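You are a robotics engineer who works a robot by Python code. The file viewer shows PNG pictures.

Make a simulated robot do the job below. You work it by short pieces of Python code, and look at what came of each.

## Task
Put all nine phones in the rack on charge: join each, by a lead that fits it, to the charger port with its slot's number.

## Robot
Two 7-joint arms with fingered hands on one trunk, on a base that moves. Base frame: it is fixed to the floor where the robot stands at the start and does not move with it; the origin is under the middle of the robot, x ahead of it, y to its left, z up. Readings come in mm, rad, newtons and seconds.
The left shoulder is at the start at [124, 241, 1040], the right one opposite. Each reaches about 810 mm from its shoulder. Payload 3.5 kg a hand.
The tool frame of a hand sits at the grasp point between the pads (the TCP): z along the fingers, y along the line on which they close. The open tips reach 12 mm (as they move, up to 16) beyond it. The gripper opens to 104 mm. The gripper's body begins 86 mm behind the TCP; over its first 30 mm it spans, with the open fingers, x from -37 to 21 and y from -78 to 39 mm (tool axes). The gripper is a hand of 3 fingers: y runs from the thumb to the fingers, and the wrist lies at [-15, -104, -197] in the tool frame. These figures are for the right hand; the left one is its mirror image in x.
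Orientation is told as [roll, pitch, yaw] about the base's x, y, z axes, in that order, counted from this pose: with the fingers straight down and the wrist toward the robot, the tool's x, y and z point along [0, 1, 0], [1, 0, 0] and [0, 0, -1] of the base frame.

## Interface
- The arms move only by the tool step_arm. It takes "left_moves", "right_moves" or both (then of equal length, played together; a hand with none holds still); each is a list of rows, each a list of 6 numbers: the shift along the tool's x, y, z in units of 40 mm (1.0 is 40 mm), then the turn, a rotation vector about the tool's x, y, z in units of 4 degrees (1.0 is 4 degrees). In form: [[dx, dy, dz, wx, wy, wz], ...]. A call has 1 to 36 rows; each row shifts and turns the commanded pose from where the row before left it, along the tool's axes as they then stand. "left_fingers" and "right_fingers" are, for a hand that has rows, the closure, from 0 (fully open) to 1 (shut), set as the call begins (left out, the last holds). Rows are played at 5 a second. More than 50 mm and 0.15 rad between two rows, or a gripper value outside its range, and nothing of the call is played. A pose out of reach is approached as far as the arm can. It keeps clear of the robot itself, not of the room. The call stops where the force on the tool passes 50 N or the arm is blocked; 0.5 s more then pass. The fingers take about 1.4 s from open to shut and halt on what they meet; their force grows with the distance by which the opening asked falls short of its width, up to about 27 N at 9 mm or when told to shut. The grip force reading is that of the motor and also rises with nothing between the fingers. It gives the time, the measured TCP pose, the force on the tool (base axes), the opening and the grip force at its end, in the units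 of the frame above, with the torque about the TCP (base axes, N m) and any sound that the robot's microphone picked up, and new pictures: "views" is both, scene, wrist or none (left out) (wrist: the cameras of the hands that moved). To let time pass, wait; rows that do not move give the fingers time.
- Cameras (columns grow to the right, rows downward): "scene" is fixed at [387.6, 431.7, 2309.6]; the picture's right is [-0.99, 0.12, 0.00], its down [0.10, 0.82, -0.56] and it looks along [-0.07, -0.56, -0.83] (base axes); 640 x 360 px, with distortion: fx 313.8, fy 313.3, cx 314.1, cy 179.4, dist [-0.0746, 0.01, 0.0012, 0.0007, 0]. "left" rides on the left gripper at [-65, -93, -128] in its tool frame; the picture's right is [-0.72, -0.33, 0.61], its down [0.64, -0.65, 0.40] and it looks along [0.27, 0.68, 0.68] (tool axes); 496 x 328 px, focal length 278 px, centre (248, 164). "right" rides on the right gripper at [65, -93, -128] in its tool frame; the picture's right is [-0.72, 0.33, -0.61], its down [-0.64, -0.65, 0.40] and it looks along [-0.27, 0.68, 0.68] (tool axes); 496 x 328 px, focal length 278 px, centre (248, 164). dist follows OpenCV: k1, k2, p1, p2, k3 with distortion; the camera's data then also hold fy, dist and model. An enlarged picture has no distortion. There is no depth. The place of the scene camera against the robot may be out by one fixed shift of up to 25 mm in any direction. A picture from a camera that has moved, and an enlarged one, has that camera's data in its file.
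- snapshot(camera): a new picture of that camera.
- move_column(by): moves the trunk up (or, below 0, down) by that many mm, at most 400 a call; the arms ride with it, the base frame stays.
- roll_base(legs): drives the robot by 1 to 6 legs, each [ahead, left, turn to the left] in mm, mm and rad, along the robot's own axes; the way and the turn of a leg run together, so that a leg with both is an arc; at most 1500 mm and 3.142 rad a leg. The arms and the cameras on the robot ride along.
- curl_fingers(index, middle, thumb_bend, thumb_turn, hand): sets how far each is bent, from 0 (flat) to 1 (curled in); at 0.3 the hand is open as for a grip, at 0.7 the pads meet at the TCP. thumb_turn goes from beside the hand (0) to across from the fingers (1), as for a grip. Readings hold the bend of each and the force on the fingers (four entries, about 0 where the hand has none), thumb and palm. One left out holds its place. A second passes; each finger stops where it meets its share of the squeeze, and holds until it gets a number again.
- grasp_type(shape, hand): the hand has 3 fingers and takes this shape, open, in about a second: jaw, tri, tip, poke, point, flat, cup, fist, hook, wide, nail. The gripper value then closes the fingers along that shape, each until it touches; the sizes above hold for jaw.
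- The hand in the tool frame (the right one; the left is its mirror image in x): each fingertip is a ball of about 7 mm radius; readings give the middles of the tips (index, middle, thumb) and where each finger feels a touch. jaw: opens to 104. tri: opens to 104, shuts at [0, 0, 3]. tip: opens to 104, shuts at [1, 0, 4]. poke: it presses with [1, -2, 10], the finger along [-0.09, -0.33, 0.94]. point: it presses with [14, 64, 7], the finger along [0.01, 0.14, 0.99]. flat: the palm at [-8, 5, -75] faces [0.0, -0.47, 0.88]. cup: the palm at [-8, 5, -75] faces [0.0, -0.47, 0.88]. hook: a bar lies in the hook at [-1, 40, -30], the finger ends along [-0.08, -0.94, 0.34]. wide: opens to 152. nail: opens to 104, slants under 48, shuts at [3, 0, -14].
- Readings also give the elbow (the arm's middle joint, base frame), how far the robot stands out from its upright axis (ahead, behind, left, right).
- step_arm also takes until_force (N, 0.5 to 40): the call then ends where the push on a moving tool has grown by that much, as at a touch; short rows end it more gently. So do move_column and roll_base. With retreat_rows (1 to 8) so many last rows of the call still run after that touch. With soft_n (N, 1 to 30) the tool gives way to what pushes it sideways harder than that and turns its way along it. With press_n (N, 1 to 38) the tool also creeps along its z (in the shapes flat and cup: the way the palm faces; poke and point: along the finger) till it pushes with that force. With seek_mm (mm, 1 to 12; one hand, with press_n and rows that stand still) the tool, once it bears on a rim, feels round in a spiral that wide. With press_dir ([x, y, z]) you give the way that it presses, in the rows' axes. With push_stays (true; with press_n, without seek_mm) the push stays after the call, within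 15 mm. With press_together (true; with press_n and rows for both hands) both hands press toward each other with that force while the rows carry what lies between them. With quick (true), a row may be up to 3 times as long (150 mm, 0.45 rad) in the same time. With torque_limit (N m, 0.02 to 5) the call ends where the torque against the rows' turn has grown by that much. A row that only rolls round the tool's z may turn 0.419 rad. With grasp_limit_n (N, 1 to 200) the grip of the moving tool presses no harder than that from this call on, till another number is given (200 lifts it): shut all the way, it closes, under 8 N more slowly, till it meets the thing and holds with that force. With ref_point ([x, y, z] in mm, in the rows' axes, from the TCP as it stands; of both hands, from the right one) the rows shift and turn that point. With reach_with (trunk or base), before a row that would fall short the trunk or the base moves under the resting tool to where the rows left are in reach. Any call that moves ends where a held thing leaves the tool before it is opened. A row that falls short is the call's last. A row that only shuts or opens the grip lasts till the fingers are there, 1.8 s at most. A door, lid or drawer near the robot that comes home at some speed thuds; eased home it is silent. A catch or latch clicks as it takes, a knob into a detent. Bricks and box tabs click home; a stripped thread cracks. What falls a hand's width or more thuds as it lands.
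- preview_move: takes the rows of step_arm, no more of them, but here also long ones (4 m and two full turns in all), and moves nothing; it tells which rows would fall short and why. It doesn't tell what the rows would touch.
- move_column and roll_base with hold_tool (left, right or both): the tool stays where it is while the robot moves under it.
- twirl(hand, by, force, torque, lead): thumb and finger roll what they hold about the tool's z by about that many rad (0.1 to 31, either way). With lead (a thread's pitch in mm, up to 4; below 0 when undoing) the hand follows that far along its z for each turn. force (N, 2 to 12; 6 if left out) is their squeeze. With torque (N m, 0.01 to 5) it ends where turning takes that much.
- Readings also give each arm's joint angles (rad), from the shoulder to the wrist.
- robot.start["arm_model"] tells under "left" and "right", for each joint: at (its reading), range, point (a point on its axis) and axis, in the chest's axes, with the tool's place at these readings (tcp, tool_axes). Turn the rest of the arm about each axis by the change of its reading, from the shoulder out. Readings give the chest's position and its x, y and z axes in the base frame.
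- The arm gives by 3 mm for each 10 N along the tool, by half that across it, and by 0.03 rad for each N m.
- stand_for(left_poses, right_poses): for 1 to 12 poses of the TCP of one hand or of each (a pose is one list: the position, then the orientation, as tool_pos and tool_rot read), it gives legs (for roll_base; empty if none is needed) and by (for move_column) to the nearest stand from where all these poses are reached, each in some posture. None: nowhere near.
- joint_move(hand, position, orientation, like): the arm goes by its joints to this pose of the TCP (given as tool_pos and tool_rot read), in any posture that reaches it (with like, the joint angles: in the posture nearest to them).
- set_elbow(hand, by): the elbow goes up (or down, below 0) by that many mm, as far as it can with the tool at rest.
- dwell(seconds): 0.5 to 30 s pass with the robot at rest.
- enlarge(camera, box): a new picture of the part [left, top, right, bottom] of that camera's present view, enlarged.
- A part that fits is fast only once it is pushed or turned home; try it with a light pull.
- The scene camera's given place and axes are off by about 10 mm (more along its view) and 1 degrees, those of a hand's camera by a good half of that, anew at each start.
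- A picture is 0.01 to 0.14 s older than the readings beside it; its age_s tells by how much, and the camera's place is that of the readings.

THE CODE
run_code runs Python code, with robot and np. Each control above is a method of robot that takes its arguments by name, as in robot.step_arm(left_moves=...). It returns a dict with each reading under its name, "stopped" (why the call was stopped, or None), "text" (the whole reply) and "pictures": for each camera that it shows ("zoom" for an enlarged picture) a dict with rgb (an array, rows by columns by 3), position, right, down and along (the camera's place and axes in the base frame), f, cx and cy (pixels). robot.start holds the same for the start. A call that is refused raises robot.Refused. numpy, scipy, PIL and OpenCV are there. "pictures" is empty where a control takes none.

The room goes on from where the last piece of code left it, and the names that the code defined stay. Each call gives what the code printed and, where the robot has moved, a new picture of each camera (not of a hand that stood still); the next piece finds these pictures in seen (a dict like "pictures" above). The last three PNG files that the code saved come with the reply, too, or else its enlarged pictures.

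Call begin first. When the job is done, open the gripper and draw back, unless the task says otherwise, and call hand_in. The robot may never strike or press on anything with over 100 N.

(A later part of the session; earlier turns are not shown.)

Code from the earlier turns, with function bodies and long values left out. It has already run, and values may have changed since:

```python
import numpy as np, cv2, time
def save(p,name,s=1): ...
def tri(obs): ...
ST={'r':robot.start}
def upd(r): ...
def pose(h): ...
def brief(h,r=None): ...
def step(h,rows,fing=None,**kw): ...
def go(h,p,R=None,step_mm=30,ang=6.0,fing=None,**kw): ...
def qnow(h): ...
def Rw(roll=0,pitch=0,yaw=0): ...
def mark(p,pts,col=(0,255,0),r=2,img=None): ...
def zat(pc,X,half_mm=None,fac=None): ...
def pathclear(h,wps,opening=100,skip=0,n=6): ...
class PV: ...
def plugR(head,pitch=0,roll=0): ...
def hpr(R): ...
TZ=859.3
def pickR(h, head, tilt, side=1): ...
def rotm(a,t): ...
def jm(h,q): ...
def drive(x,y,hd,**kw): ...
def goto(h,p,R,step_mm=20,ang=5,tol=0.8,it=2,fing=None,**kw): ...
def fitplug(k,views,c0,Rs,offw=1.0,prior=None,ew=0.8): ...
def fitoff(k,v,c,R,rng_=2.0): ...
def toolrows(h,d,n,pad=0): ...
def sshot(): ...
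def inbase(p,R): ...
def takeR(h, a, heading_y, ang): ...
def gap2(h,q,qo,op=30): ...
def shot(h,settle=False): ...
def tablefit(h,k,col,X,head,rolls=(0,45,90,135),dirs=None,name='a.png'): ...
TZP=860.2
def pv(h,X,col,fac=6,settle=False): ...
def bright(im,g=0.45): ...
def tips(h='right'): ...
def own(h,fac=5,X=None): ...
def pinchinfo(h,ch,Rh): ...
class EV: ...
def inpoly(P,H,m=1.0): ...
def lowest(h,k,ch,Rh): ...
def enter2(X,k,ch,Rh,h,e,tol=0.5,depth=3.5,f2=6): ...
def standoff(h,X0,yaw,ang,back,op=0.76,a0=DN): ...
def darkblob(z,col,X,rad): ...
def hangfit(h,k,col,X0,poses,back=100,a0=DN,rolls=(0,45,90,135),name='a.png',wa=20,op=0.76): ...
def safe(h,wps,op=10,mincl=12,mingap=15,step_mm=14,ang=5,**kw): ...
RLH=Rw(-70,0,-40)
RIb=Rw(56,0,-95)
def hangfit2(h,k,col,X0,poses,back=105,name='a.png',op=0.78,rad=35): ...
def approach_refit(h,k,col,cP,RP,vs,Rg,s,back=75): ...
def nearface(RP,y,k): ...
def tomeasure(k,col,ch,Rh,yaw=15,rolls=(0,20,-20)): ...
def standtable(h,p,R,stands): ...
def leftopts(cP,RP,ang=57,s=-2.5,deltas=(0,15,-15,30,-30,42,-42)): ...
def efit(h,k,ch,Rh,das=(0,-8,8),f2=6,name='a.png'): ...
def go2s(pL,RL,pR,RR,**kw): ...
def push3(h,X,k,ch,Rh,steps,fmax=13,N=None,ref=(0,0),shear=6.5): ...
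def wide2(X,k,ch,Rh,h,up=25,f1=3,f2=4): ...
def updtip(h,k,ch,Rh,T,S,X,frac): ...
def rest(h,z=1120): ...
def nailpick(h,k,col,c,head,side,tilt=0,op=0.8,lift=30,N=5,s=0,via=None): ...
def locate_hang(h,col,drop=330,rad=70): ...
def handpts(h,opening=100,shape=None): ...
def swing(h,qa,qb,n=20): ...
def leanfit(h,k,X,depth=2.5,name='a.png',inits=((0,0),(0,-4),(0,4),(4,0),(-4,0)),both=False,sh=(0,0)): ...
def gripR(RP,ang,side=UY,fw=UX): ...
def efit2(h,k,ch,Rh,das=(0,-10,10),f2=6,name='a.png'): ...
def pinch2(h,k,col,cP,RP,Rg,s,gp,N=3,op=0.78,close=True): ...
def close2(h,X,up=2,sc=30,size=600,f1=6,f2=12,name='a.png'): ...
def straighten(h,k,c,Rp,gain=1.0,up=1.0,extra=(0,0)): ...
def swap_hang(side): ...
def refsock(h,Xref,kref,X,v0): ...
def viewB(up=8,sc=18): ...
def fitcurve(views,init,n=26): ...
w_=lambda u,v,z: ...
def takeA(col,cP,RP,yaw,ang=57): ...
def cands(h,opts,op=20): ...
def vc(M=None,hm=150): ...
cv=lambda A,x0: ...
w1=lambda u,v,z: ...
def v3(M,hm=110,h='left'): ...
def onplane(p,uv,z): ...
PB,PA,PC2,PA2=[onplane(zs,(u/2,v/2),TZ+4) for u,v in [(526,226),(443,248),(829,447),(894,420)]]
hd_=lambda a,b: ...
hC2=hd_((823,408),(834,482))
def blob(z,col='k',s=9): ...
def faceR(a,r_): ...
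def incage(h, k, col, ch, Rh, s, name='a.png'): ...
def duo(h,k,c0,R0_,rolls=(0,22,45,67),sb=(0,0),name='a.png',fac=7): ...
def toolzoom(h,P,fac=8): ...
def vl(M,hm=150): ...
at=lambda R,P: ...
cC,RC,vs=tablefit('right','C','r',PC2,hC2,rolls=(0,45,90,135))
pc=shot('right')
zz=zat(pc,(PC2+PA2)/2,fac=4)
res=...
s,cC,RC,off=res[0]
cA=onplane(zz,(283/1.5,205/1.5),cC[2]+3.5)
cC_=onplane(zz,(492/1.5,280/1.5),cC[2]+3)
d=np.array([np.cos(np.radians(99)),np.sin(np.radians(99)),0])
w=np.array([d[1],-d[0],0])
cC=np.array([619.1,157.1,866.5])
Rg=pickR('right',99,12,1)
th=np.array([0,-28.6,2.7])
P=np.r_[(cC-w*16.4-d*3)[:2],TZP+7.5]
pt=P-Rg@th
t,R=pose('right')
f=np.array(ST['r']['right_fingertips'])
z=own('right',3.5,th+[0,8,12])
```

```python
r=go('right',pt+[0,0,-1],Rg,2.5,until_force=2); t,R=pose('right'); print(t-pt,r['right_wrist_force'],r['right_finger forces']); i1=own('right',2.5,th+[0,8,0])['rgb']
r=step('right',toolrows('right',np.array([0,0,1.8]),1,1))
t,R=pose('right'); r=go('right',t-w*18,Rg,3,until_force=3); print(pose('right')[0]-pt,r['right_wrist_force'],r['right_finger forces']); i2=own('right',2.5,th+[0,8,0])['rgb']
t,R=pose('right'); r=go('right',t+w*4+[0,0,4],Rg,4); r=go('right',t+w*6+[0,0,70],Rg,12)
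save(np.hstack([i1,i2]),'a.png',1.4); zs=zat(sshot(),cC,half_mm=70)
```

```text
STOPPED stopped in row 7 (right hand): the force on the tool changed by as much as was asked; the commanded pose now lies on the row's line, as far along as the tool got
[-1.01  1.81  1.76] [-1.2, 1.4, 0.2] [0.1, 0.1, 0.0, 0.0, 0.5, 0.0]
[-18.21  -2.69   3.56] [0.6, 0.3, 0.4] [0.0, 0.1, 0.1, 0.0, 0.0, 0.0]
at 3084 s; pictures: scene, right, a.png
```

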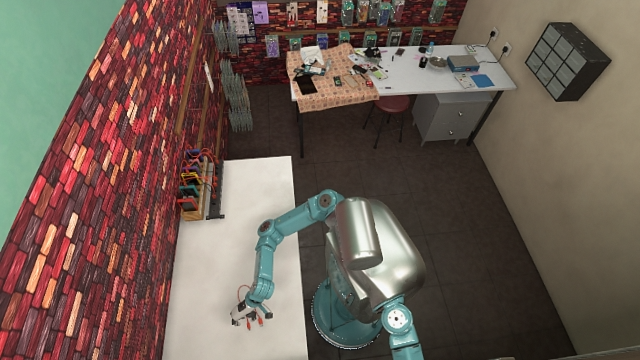

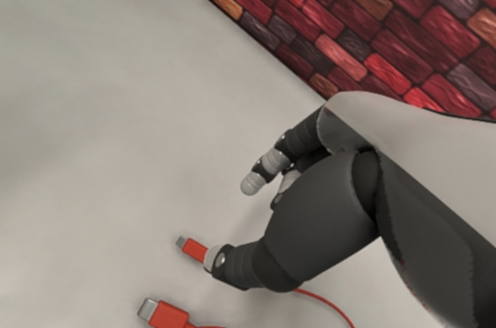

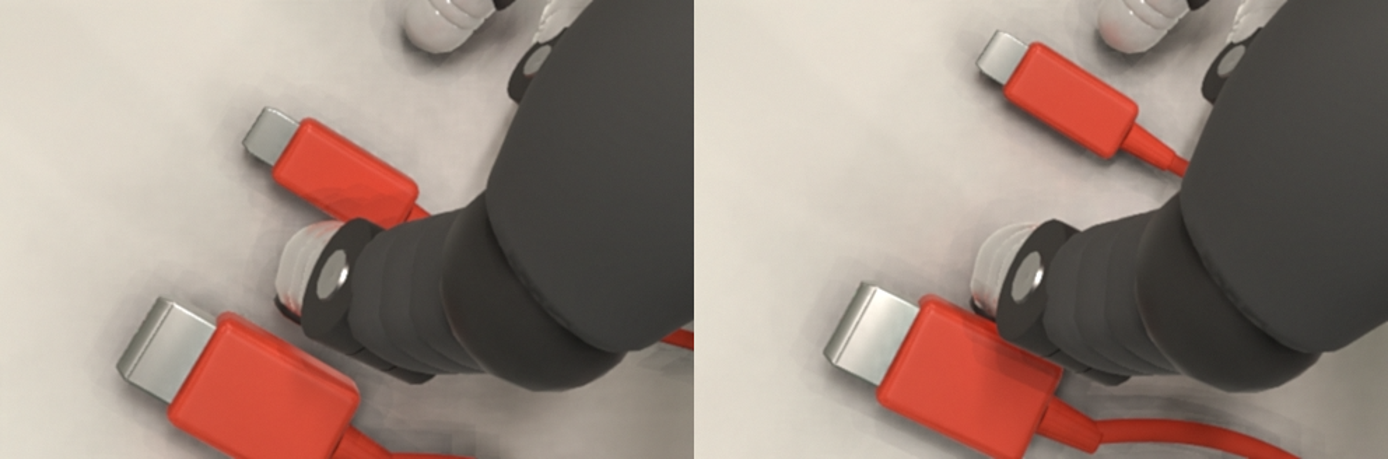

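```python
v=pv('right',cC,'r',5,False); print(fitoff('C',v,cC,plugR(99,0,0),2.4))
nailpick('right','C','r',cC,99,1,tilt=10,op=0.78,lift=30); print(qnow('right'))
```

```text
[ 0.79 -1.63]
on table [-1.36 -0.39 -1.45] [-0.7, -0.4, 2.8] None ([[2.4, 20.0, -14.5], [-8.6, -3.8, -47.4], [2.2, -19.1, -14.5]], 22.8, [0.5, 0.0, 0.0, 0.0, 2.9, 0.0])
shut [-0.96 -0.99 -1.45] [-0.7, 0.0, 1.9] ([[4.1, 5.5, -14.2], [-8.9, -3.4, -52.0], [3.4, -12.4, -16.2]], 3.9, [4.3, 0.1, 0.0, 0.0, 5.1, 0.1], [[3.0, 3.0, -13.8], None, [2.1, -6.1, -11.4]])
lifted None ([[3.4, 6.3, -12.4], [-8.8, -4.3, -54.3], [3.4, -12.7, -15.1]], 2.1, [2.6, 0.1, 0.1, 0.0, 2.5, 0.0], [[4.3, 1.1, -13.9], None, [3.7, -6.2, -14.2]])
[ 1.01  0.26 -1.1   1.68  0.33 -1.5   1.31]
at 3095 s; pictures: scene, right, a.png
```

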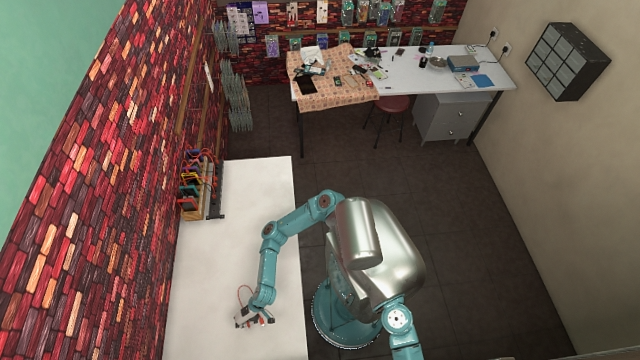

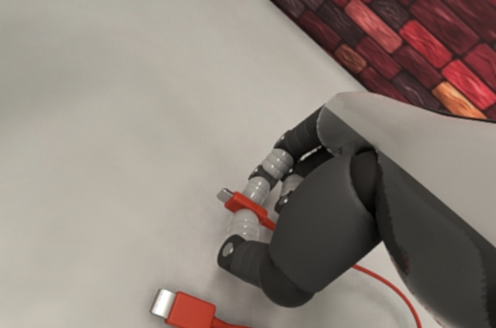

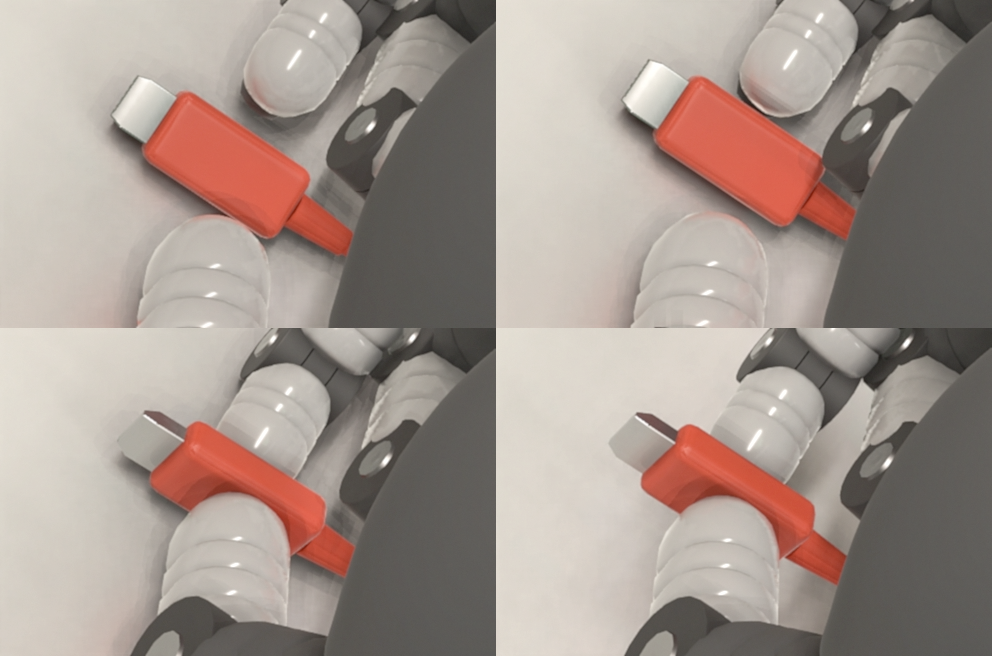

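```python
t,R=pose('right')
safe('right',[(np.array([618,135,1000.]),R)],op=20,step_mm=12); print(tips('right'))
safe('right',[(np.array([612,100,1150.]),Rw(35,-5,18)),(np.array([600,60,1285.]),Rw(55,-10,25))],op=20,step_mm=14); print(tips('right'),qnow('right'))
safe('right',[(np.array([600,-60,1285.]),Rw(58,-10,25))],op=20,step_mm=12)
drive(100,-150,0,hold_tool='right')
safe('right',[inbase([505,10,1280],Rw(58,-10,20))],op=20,step_mm=10); rest('left'); print(tips('right'),qnow('right'),qnow('left')); upd(robot.dwell(seconds=8))
X0=locate_hang('right','r')
```

```text
([[3.4, 6.3, -12.4], [-8.8, -4.3, -54.3], [3.4, -12.7, -15.1]], 2.0, [2.5, 0.0, 0.1, 0.0, 2.4, 0.0], [[4.6, 0.9, -13.9], None, [3.2, -6.1, -14.3]])
([[3.4, 6.3, -12.4], [-8.8, -4.3, -54.3], [3.4, -12.7, -15.1]], 2.0, [2.4, 0.1, 0.1, 0.0, 2.5, 0.0], [[4.3, 0.9, -13.4], None, [3.1, -5.8, -13.7]]) [ 1.26  0.45 -0.2   1.95  1.25 -1.56  1.11]
base [101.1, -150.3, 0.001] None
([[3.4, 6.3, -12.4], [-8.8, -4.3, -54.3], [3.4, -12.7, -15.1]], 2.0, [2.4, 0.0, 0.1, 0.0, 2.4, 0.0], [[3.6, 0.9, -14.6], None, [2.6, -5.9, -14.2]]) [ 1.36  0.3  -0.45  1.74  1.32 -1.33  1.02] [ 1.33  1.03 -0.79  2.37  1.15 -1.34 -0.22]
hanging plug near [ 623.9 -171.7  922.5]
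at 3124 s; pictures: scene, right, left, b.png
```

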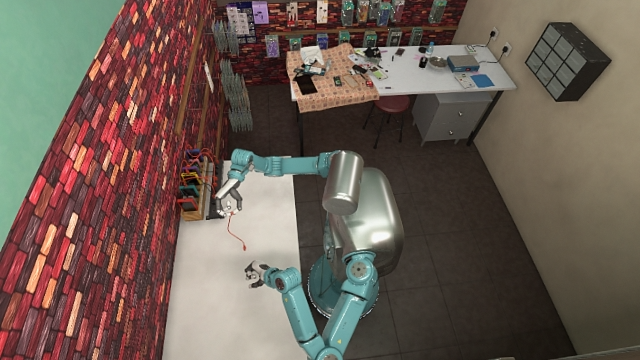

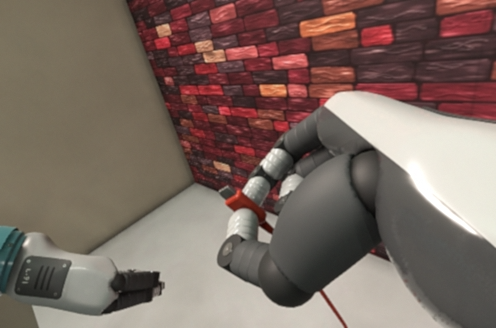

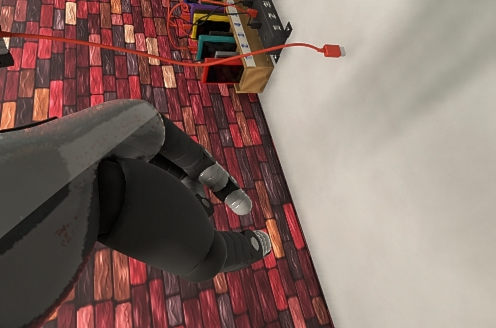

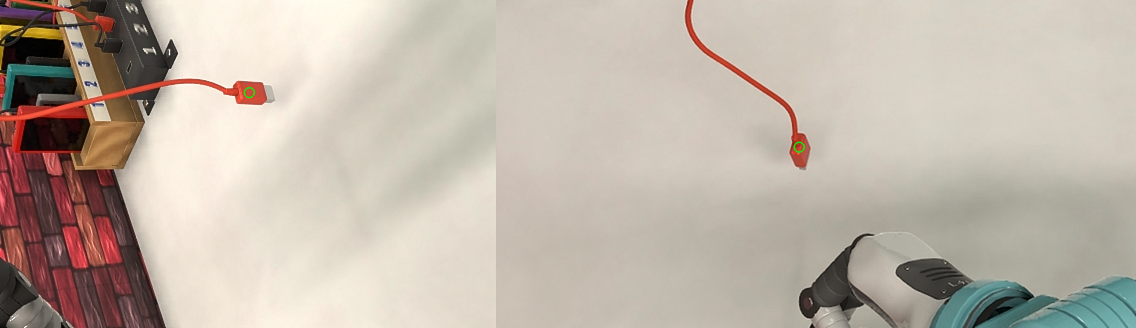

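```python
t,R=pose('right'); safe('right',[(t+[-22,25,18],R)],op=20,step_mm=6); upd(robot.dwell(seconds=8)); X0=X0+[-22,25,16]
cP,RP,vs=hangfit2('left','A','r',X0,((-140,50),(-108,46)),rad=20); opts=leftopts(cP,RP)
```

```text
standoff 0.0 136 209 [ 1.05  0.81 -0.91  1.95  1.9  -1.07 -1.89]
standoff 0.0 135 176 [ 1.07  0.72 -1.04  2.33  0.97 -1.   -0.7 ]
-783.5 [ 600.7  -148.05  941.1 ] [ 0.01 -0.01 -1.  ] face 169 [-0.71  0.27  0.78 -0.09]
-783.4 [ 600.63 -147.95  941.15] [ 0.01 -0.01 -1.  ] face 169 [-0.67  0.3   0.74 -0.11]
-783.2 [ 600.61 -147.74  941.23] [ 0. -0. -1.] face 168 [-0.7   0.26  0.71 -0.15]
0 delta 15 rpy [ 57.  -1. -26.] cl 56 jm 0.18 gap 104 [ 0.72 -0.22 -1.07  1.57 -0.73 -1.8   0.  ]
1 delta -15 rpy [  58.    0. -176.] cl 71 jm 0.17 gap 229 [ 1.23  0.24 -1.06  0.9   2.1  -1.67 -2.83]
2 delta 30 rpy [ 57.  -1. -41.] cl 51 jm 0.29 gap 142 [ 0.78 -0.02 -1.19  1.8  -0.49 -1.72 -0.02]
3 delta -30 rpy [  58.    0. -161.] cl 70 jm 0.43 gap 232 [ 1.1   0.41 -0.98  1.27  2.04 -1.37 -2.57]
4 delta 42 rpy [ 57.  -1. -53.] cl 52 jm 0.42 gap 178 [ 0.8   0.12 -1.21  1.94 -0.35 -1.59 -0.07]
5 delta -42 rpy [  58.   -0. -149.] cl 70 jm 0.63 gap 232 [ 1.03  0.51 -0.99  1.5   1.97 -1.11 -2.37]
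at 3139 s; pictures: scene, right, left, a.png
```

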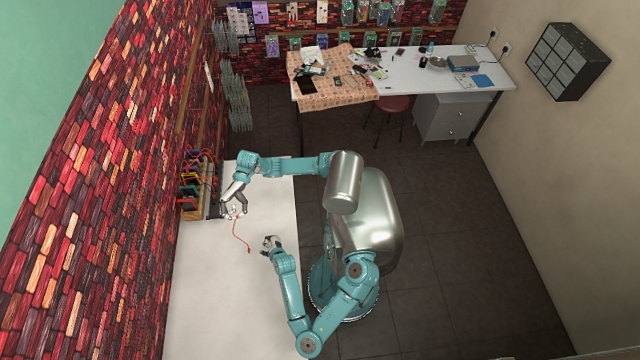

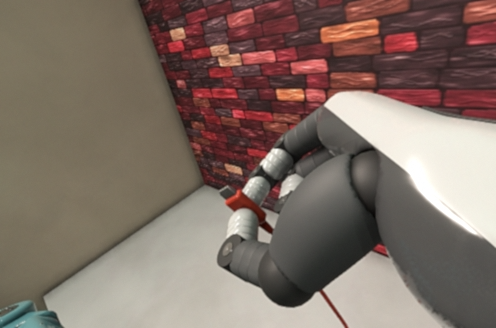

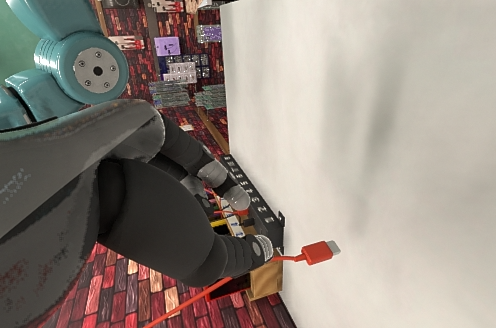

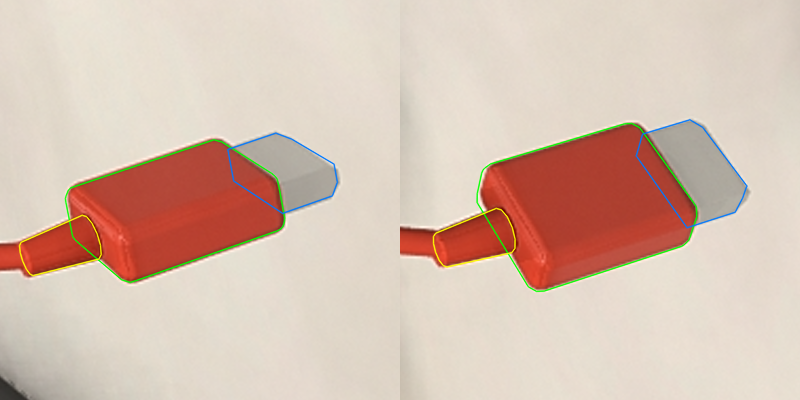

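```python
t,R=pose('right'); cands('right',[(t,rotm([0,0,1],np.radians(a))@R) for a in (25,35,45)])
Q=rotm([0,0,1],np.radians(35)); o=cP-t; o[2]=0; safe('right',[(t+o-Q@o,Q@R)],op=20,step_mm=6,ang=3); upd(robot.dwell(seconds=25)); print(tips('right'))
cP,RP,vs=hangfit2('left','A','r',cP,((-108,46),(-140,50)),rad=20); opts=leftopts(cP,RP)
```

```text
[ 583.3 -114.2 1296.2] [ 58. -10.  45.] 0.0 219 [ 1.48  0.13 -0.43  1.33  1.67 -1.48  0.58] 0.52
[ 583.3 -114.2 1296.2] [ 58. -10.  55.] 0.0 220 [ 1.56  0.07 -0.44  1.09  1.79 -1.59  0.37] 0.42
[ 583.3 -114.2 1296.2] [ 58. -10.  65.] 0.0 216 [ 1.69  0.   -0.49  0.77  1.91 -1.72  0.14] 0.29
([[4.1, 6.3, -14.2], [-8.8, -4.1, -53.1], [3.4, -12.7, -15.1]], 2.5, [2.6, 0.1, 0.1, 0.0, 2.7, 0.1], [[4.6, 0.6, -14.1], None, [2.8, -6.7, -14.8]])
standoff 0.0 141 185 [ 1.05  0.7  -1.01  2.34  0.97 -1.03 -0.71]
standoff 0.0 138 204 [ 1.08  0.82 -0.96  1.95  1.91 -1.04 -1.89]
-802.3 [ 600.55 -148.27  941.71] [ 0.  0. -1.] face 168 [ 0.73  0.17 -0.39 -0.04]
-802.3 [ 600.53 -148.08  941.78] [ 0.  0. -1.] face 168 [ 0.67  0.07 -0.39 -0.07]
-802.0 [ 600.22 -147.61  941.89] [ 0.  0. -1.] face 168 [ 0.46 -0.03 -0.45  0.12]
0 delta 15 rpy [ 57.  -0. -27.] cl 55 jm 0.19 gap 99 [ 0.72 -0.22 -1.07  1.58 -0.72 -1.8  -0.01]
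1 delta -15 rpy [  57.    0. -177.] cl 72 jm 0.16 gap 224 [ 1.25  0.23 -1.08  0.88  2.11 -1.68 -2.84]
2 delta 30 rpy [ 57.  -0. -42.] cl 45 jm 0.32 gap 135 [ 0.72 -0.04 -1.13  1.8  -0.54 -1.68 -0.1 ]
3 delta -30 rpy [  57.    0. -162.] cl 72 jm 0.44 gap 225 [ 1.1   0.39 -0.97  1.26  2.02 -1.4  -2.56]
4 delta -42 rpy [  57.    0. -150.] cl 72 jm 0.64 gap 226 [ 1.02  0.5  -0.97  1.49  1.95 -1.15 -2.36]
at 3171 s; pictures: scene, right, left, a.png
```

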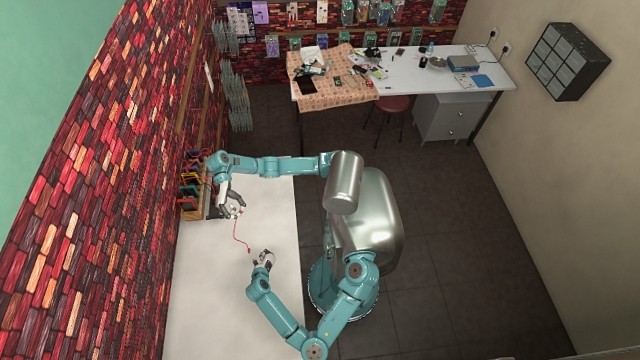

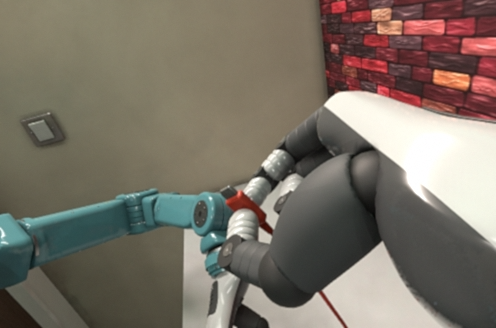

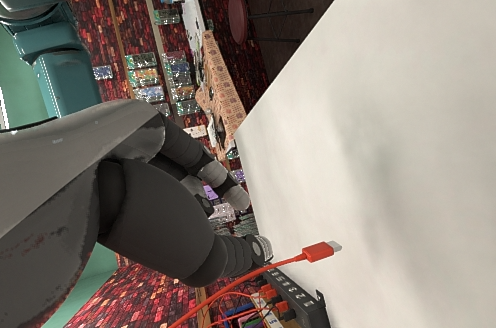

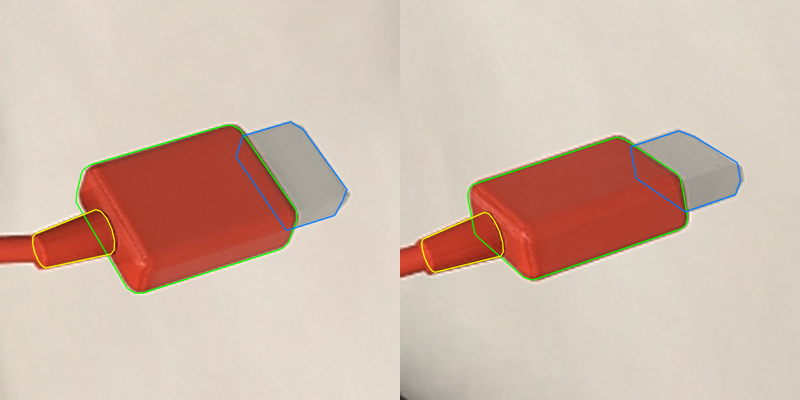

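```python
chA,RhA=takeA('r',cP,RP,-166)
```

```text
tool err [ 0.55 -0.54  0.2 ] image off [ 0.38 -2.12] total [-1.08  0.73 -0.42]
now [-1.18 -1.29 -0.72]
([[-1.3, 9.5, 3.7], [9.3, -3.0, -51.1], [-0.1, -9.8, 2.8]], 2.2, [3.5, 0.0, 0.0, 0.0, 3.5, 0.0], [[-1.4, 4.1, 4.9], None, [-0.6, -4.0, 2.7]])
([[-0.9, 9.1, 4.5], [8.4, -2.9, -52.4], [-0.1, -9.8, 2.8]], 1.4, [3.7, 0.0, 0.0, 0.1, 3.7, 0.0], [[-1.0, 4.2, 4.1], None, [-1.7, -4.5, 3.1]])
([[-0.9, 9.1, 4.5], [8.9, -2.6, -56.4], [-0.7, -9.6, 3.1]], 1.3, [6.6, 0.0, 0.1, 0.1, 6.6, 0.0], [[0.0, 4.2, 5.7], None, [-1.2, -4.1, 3.4]]) [ 1.13  0.37 -0.99  1.21  2.06 -1.47 -2.62]
at 3182 s; pictures: scene, left, a.png
```

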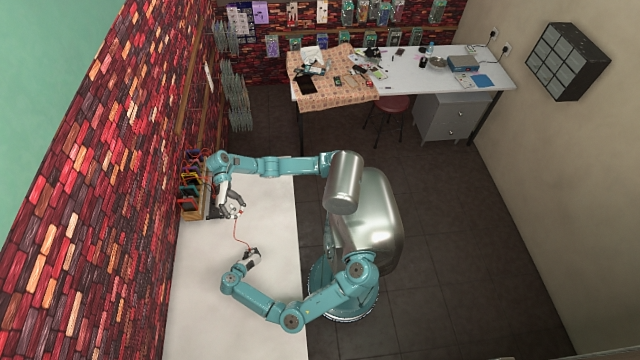

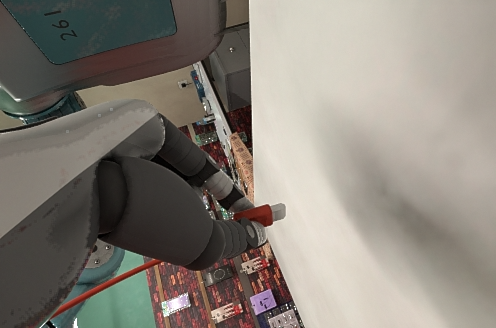

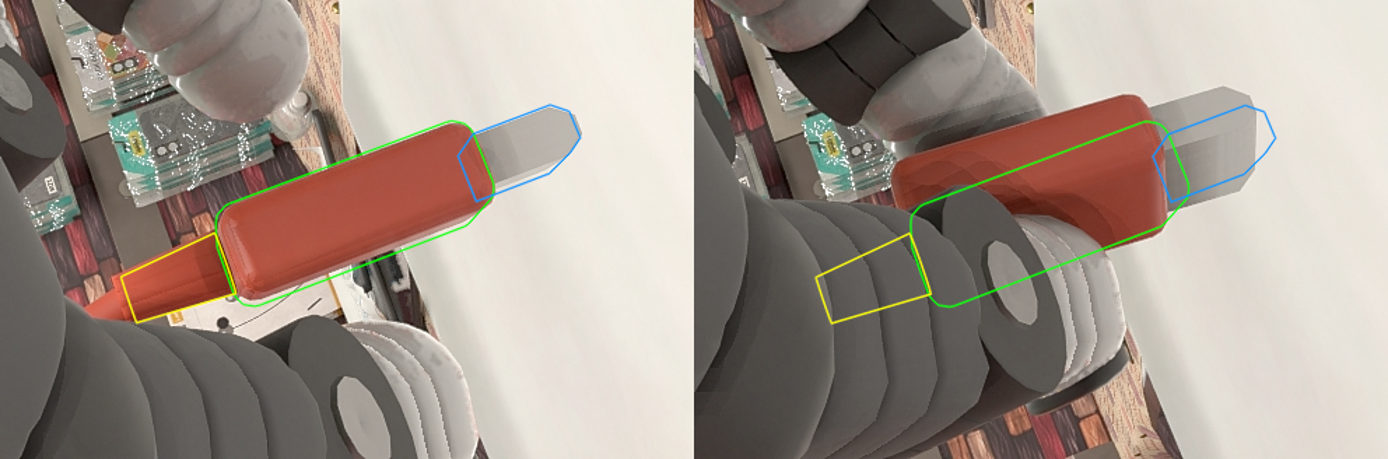

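```python
ch_,Rh_,d,n=incage('left','A','r',chA+np.array([-1.5,0,-2.5]),RhA,-3); print(ch_,n); pinchinfo('left',ch_,Rh_)
t,R=pose('left'); zs=zat(sshot(),t+R@ch_,fac=24); save(bright(PV(zs,'r').draw('A',t+R@ch_,R@Rh_,(0,0)),0.7),'b.png',1.3)
```

```text
score -40.2 tips [-0.9  9.1  4.5] [-0.7 -9.6  3.1] w  axis point - tips: n -1.39 along -0.27 axis [-0.83 -0.04  0.56] [-0.  0.]
[-3.81 -0.32  4.17] [ 0.54 -0.    0.84]
pinch centre in plug frame [-2.7 -1.4  0.1] pinch line [ 0.02 -0.08 -1.  ]
at 3182 s; pictures: scene, a.png, b.png
```

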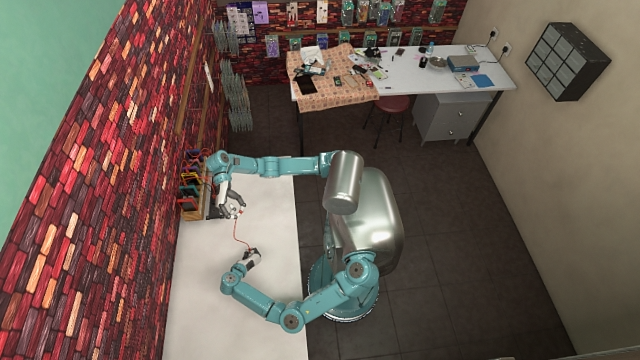

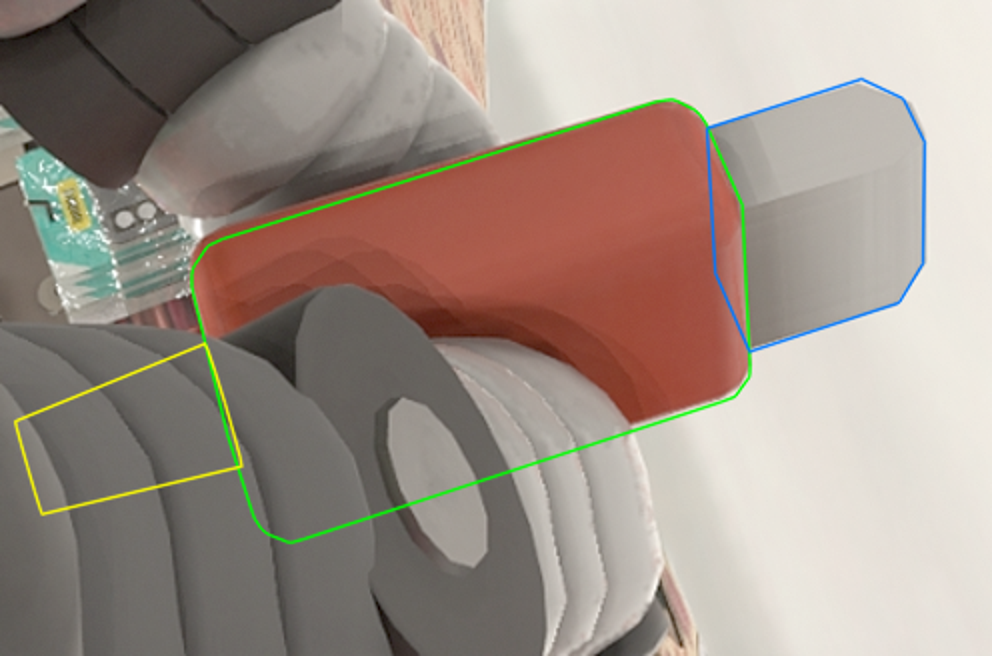

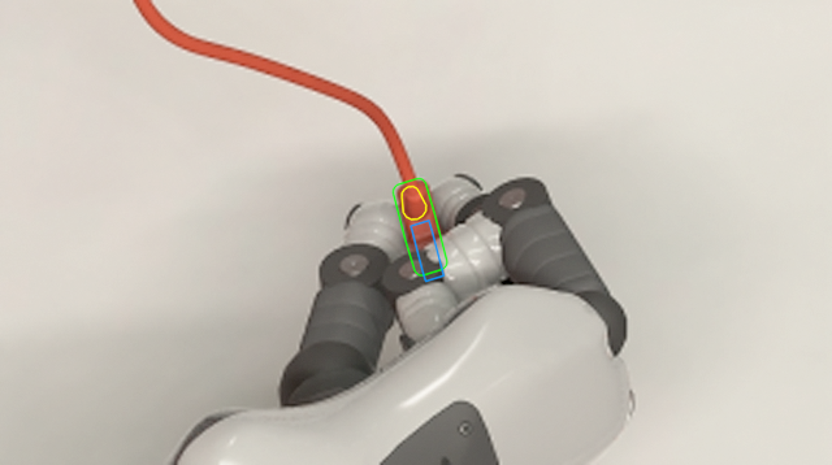

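```python
chA,RhA=ch_,Rh_
safe('right',[inbase([505,10,1270],Rw(52,-8,40))],op=10,step_mm=10,ang=4)
safe('left',[inbase([505,40,980],Rw(57,0,-130)),inbase([510,80,1010],RIb)],op=10,step_mm=14)
safe('right',[inbase([530,-90,1160],Rw(10,0,75))],op=10,step_mm=16); print(qnow('right'))
i1=zat(sshot(),inbase([500,0,1100],np.eye(3))[0],half_mm=230)['rgb']
safe('left',[inbase([505,90,1120],Rw(0,0,-70)),inbase([498,60,1200],RLH)],op=10,step_mm=16); print(qnow('left'))
safe('right',[inbase([520,-30,1000],Rw(-60,0,85))],op=10,step_mm=16); print(qnow('right'))
safe('left',[inbase([490,16,1280],RLH)],op=10,step_mm=16); print(qnow('left'),tips('left'),tips('right'))
i2=zat(sshot(),inbase([500,0,1100],np.eye(3))[0],half_mm=230)['rgb']; save(np.hstack([i1,i2]),'a.png',1.3)
```

```text
[ 1.59  0.35 -0.74  1.24  1.62 -1.76 -0.35]
[ 1.22  0.43 -0.47  1.44  1.9  -1.42  0.58]
[ 0.97  0.56 -1.11  2.19  0.26 -1.06 -0.4 ]
[ 1.43  0.33 -0.5   1.37  1.87 -1.41  0.74] ([[-0.8, 8.3, 4.6], [8.9, -2.0, -59.1], [-0.7, -9.8, 3.7]], 2.2, [6.8, 0.1, 0.0, 0.1, 6.8, 0.0], [[-0.6, 3.1, 3.5], None, [-0.9, -5.1, 3.6]]) ([[3.8, 5.8, -13.4], [-8.8, -4.1, -53.1], [1.6, -12.2, -15.3]], 2.5, [2.5, 0.1, 0.0, 0.0, 2.5, 0.0], [[3.2, 0.6, -13.5], None, [2.8, -6.4, -14.1]])
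at 3202 s; pictures: scene, right, left, a.png
```

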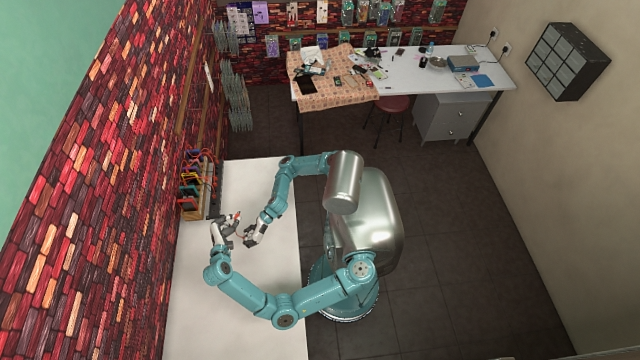

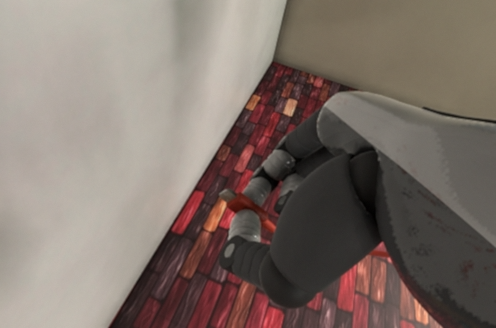

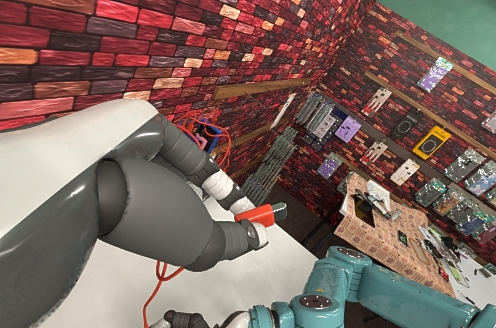

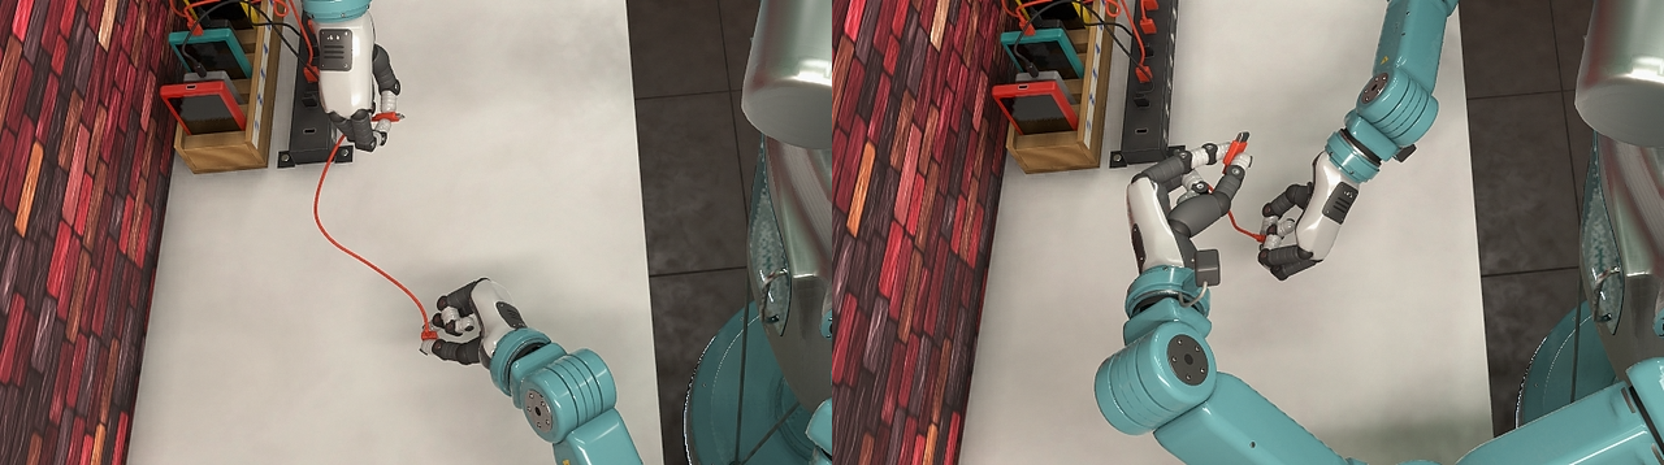

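```python
tl,Rl=pose('left'); tail=tl+Rl@(chA-RhA[:,0]*35); print(tail)
Rr=inbase([0,0,0],Rw(-75,0,85))[1]; P=np.r_[tail[:2],952]; pr_=P-Rr@np.array([3,-3,-14.])
try: safe('right',[(pr_,Rr)],op=10,step_mm=7,until_force=1.8)
except RuntimeError as e_: print(e_)
brief('right'); print(tips('right'),tips('left'))
save(np.hstack([bright(shot('left')['rgb'],0.8),zat(sshot(),np.r_[tail[:2],1080],half_mm=120)['rgb'][:328]]),'a.png',1.5)
```

```text
[ 607.16 -116.17 1264.07]
right t 3205.3 pos [ 621.4 -115.1  954. ] rpy [-75.    0.2  84.6] F [-0.9  0.3  0.5] w 2.6 gf 2.9 stop None
([[3.8, 5.8, -13.4], [-8.8, -4.1, -53.1], [2.9, -12.5, -14.6]], 2.6, [2.5, 0.0, 0.0, 0.1, 2.5, 0.0], [[3.1, 1.0, -14.5], None, [3.1, -6.1, -13.5]]) ([[-0.8, 8.3, 4.6], [8.9, -2.0, -59.1], [-0.7, -9.8, 3.7]], 2.2, [6.8, 0.0, 0.1, 0.1, 6.8, 0.1], [[-1.5, 3.2, 4.1], None, [-1.4, -4.9, 2.3]])
at 3205 s; pictures: scene, right, a.png
```

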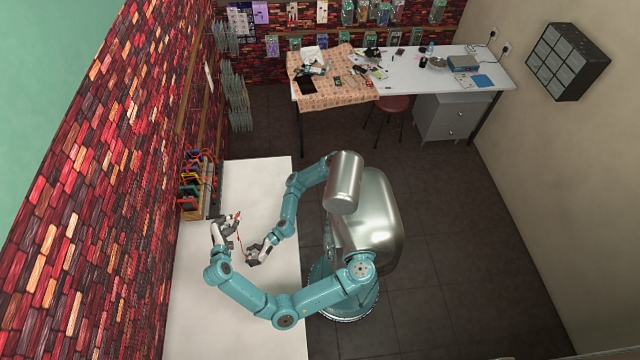

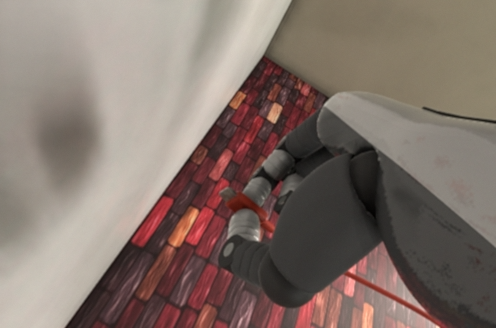

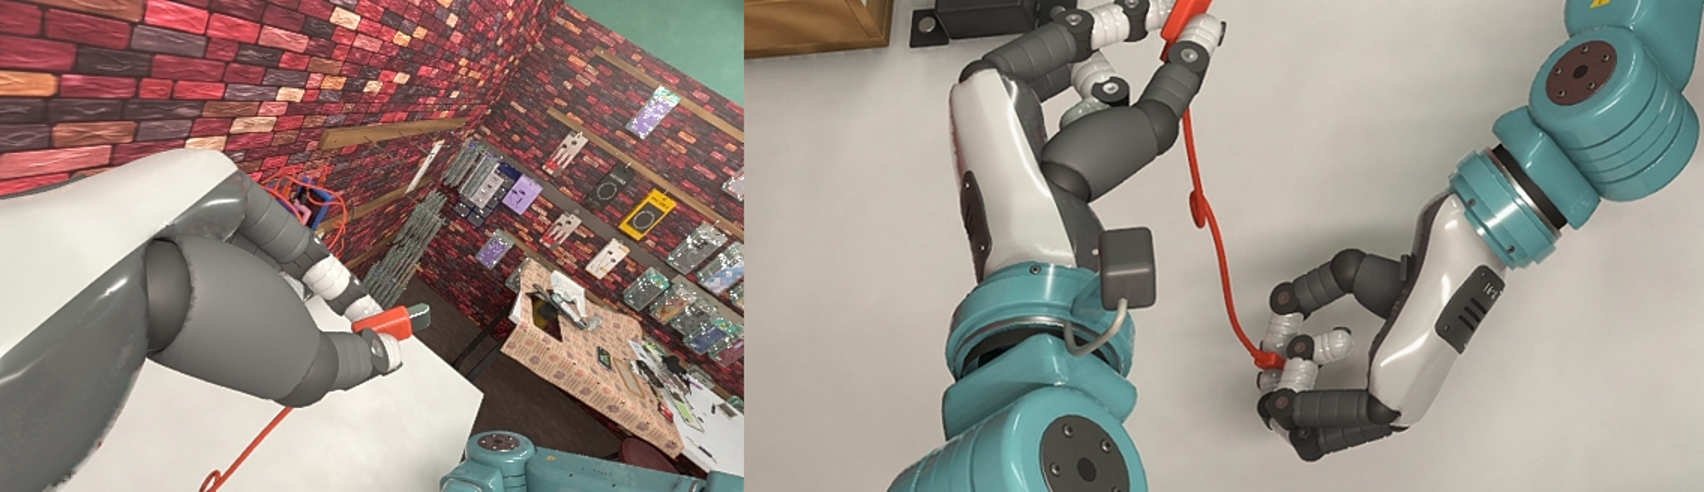

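```python
r=step('right',[[0.0]*6]*5,0.62); i1=own('right',2)['rgb']
t,R=pose('right'); r=go('right',t-R[:,2]*85+[0,0,15],None,9,until_force=3); brief('right')
upd(robot.grasp_type(shape='tip',hand='right')); step('right',[[0.0]*6]*2,0.76); ims=[]
for i in range(3):
    upd(robot.dwell(seconds=6)); ims.append(zat(sshot(),np.r_[tail[:2],1060],half_mm=110)['rgb'][:,160:480])
save(np.hstack(ims),'a.png',1.5); print(tips('left'))
```

```text
right t 3211.9 pos [ 540.3 -107.2  990.7] rpy [-74.9   0.1  84.6] F [-0.1  0.  -0.3] w 39.5 gf 0.1 stop None
([[-0.9, 7.6, 4.7], [8.9, -2.0, -59.1], [0.9, -9.7, 1.9]], 2.8, [6.7, 0.1, 0.0, 0.0, 6.6, 0.1], [[-1.8, 3.7, 4.0], None, [-1.4, -4.4, 3.1]])
at 3233 s; pictures: scene, right, a.png
```

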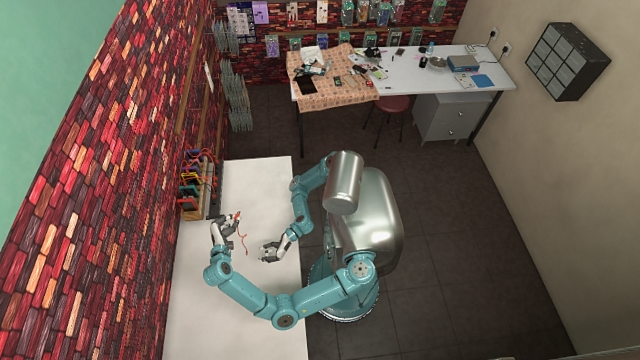

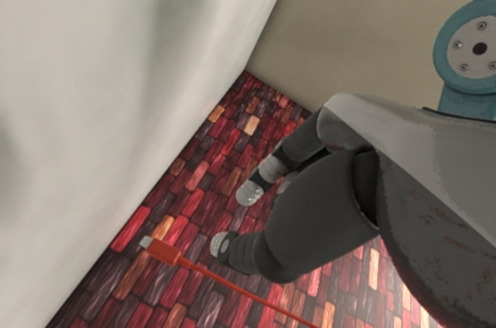

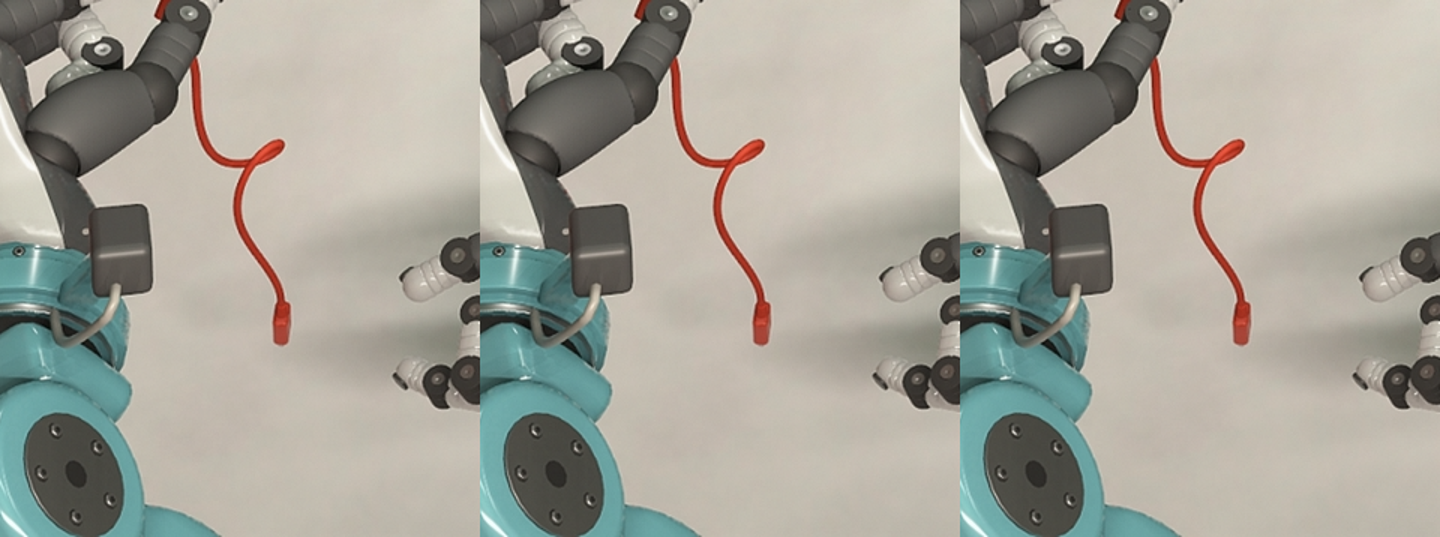

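```python
Xg=np.r_[tail[:2],960.]; zr=zat(shot('right'),Xg,fac=4); zs=zat(sshot(),Xg,fac=14)
def redblob(z,s):
    a=np.asarray(z['rgb'],np.float32); g=cv2.GaussianBlur(np.clip(a[...,0]-1.6*a[...,1],0,60),(0,0),s); j=np.unravel_index(g.argmax(),g.shape); return (float(j[1]),float(j[0]))
tl,Rl=pose('left'); safe('left',[(tl+[0,0,-42],Rl)],op=10,step_mm=6); Xg=Xg+[0,0,-42]
safe('right',[(Xg+[-75,-25,90],Rw(-45,0,75))],op=20,step_mm=12); upd(robot.dwell(seconds=3))
zr=zat(shot('right'),Xg,fac=4); zs=zat(sshot(),Xg,fac=18); a,b=redblob(zr,14),redblob(zs,7); X0,res=tri([(zr,a),(zs,b)]); print(X0,res)
save(np.hstack([mark(zr,[X0],r=5),mark(zs,[X0],r=5)[:328]]),'b.png')
```

```text
[ 598.55 -127.55  924.1 ] [1.1 1.1]
at 3240 s; pictures: scene, right, left, b.png
```

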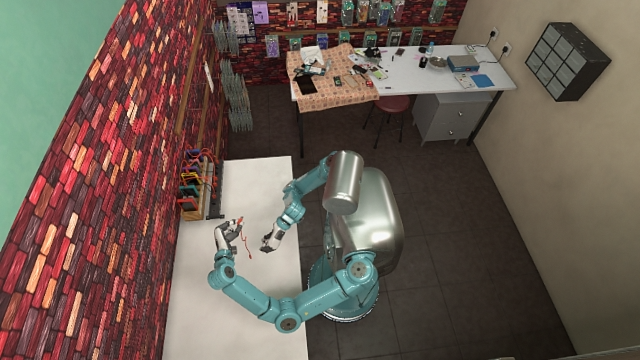

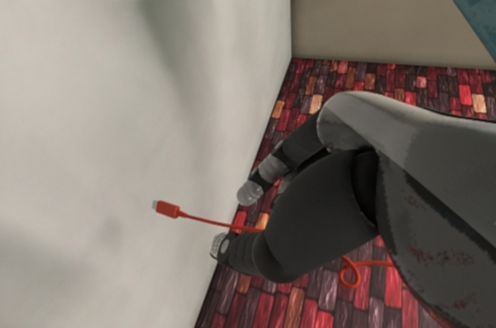

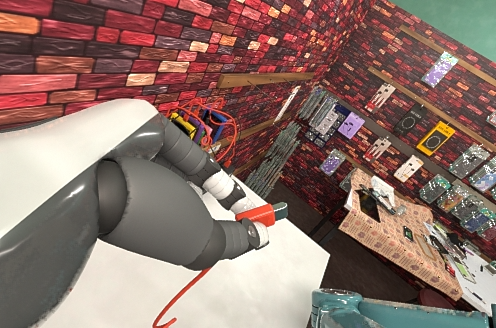

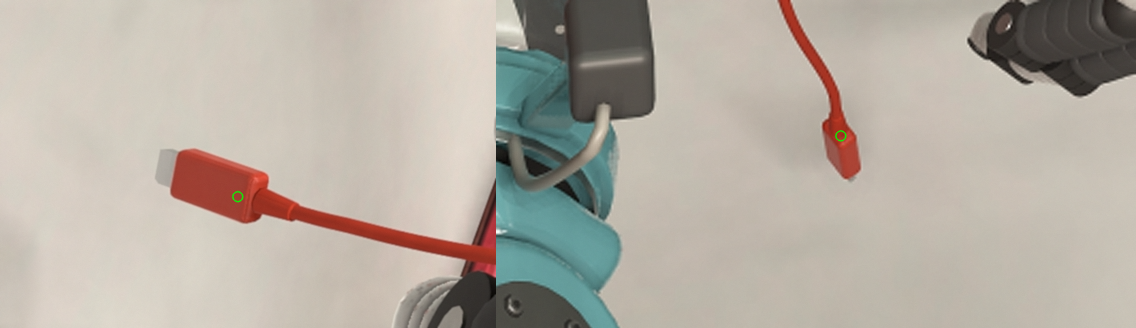

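```python
cP,RP,vs=hangfit2('right','C','r',X0-[0,0,7],((105,38),(55,40)),rad=10,op=0.76)
face=np.degrees(np.arctan2(RP[1,2],RP[0,2]))%180; print('face',face)
for yaw in (10,25,40,55,70,130,150,170):
    Rg=takeR('right',RP[:,0],yaw,55); e,cl,q=pathclear('right',[(cP-Rg[:,2]*90,Rg),(cP,Rg)],20); print(yaw,round(e,1),round(cl),q,round(jm('right',q),2),round(gap2('right',q,qnow('left'))))
```

```text
standoff 0.0 58 136 [ 0.87  0.39 -0.78  2.22  0.92 -1.38 -0.78]
standoff 0.0 72 129 [ 0.96 -0.07 -1.15  2.02 -0.01 -1.87  0.03]
-552.7 [ 598.15 -126.11  919.11] [ 0.07  0.11 -0.99] face 42 [ 0.22 -0.02 -0.2   0.35]
-552.7 [ 598.3  -126.09  919.11] [ 0.07  0.11 -0.99] face 41 [ 0.19 -0.12 -0.27  0.37]
-552.4 [ 597.81 -126.29  919.42] [ 0.07  0.11 -0.99] face 41 [ 0.17  0.06 -0.19  0.11]
face 41.507224141840766
10 41.1 47 [ 0.87 -0.33 -1.16  1.27 -0.58 -1.95  0.44] 0.06 81
25 6.8 47 [ 0.75 -0.21 -1.16  1.54 -0.65 -1.79  0.24] 0.2 114
40 0.0 47 [ 0.79 -0.02 -1.27  1.75 -0.5  -1.67  0.2 ] 0.34 153
55 0.0 43 [ 0.85  0.16 -1.35  1.91 -0.36 -1.49  0.17] 0.52 199
70 0.0 39 [ 0.94  0.34 -1.43  2.02 -0.24 -1.23  0.15] 0.5 209
130 0.2 32 [ 1.72  0.53 -2.21  1.75  0.91  0.31 -0.76] 0.35 217
150 0.1 36 [ 1.11  0.53 -1.25  1.46  2.2  -0.92 -2.61] 0.39 212
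170 0.0 41 [ 1.11  0.29 -1.01  1.07  2.06 -1.48 -2.82] 0.18 205
at 3245 s; pictures: scene, right, a.png
```

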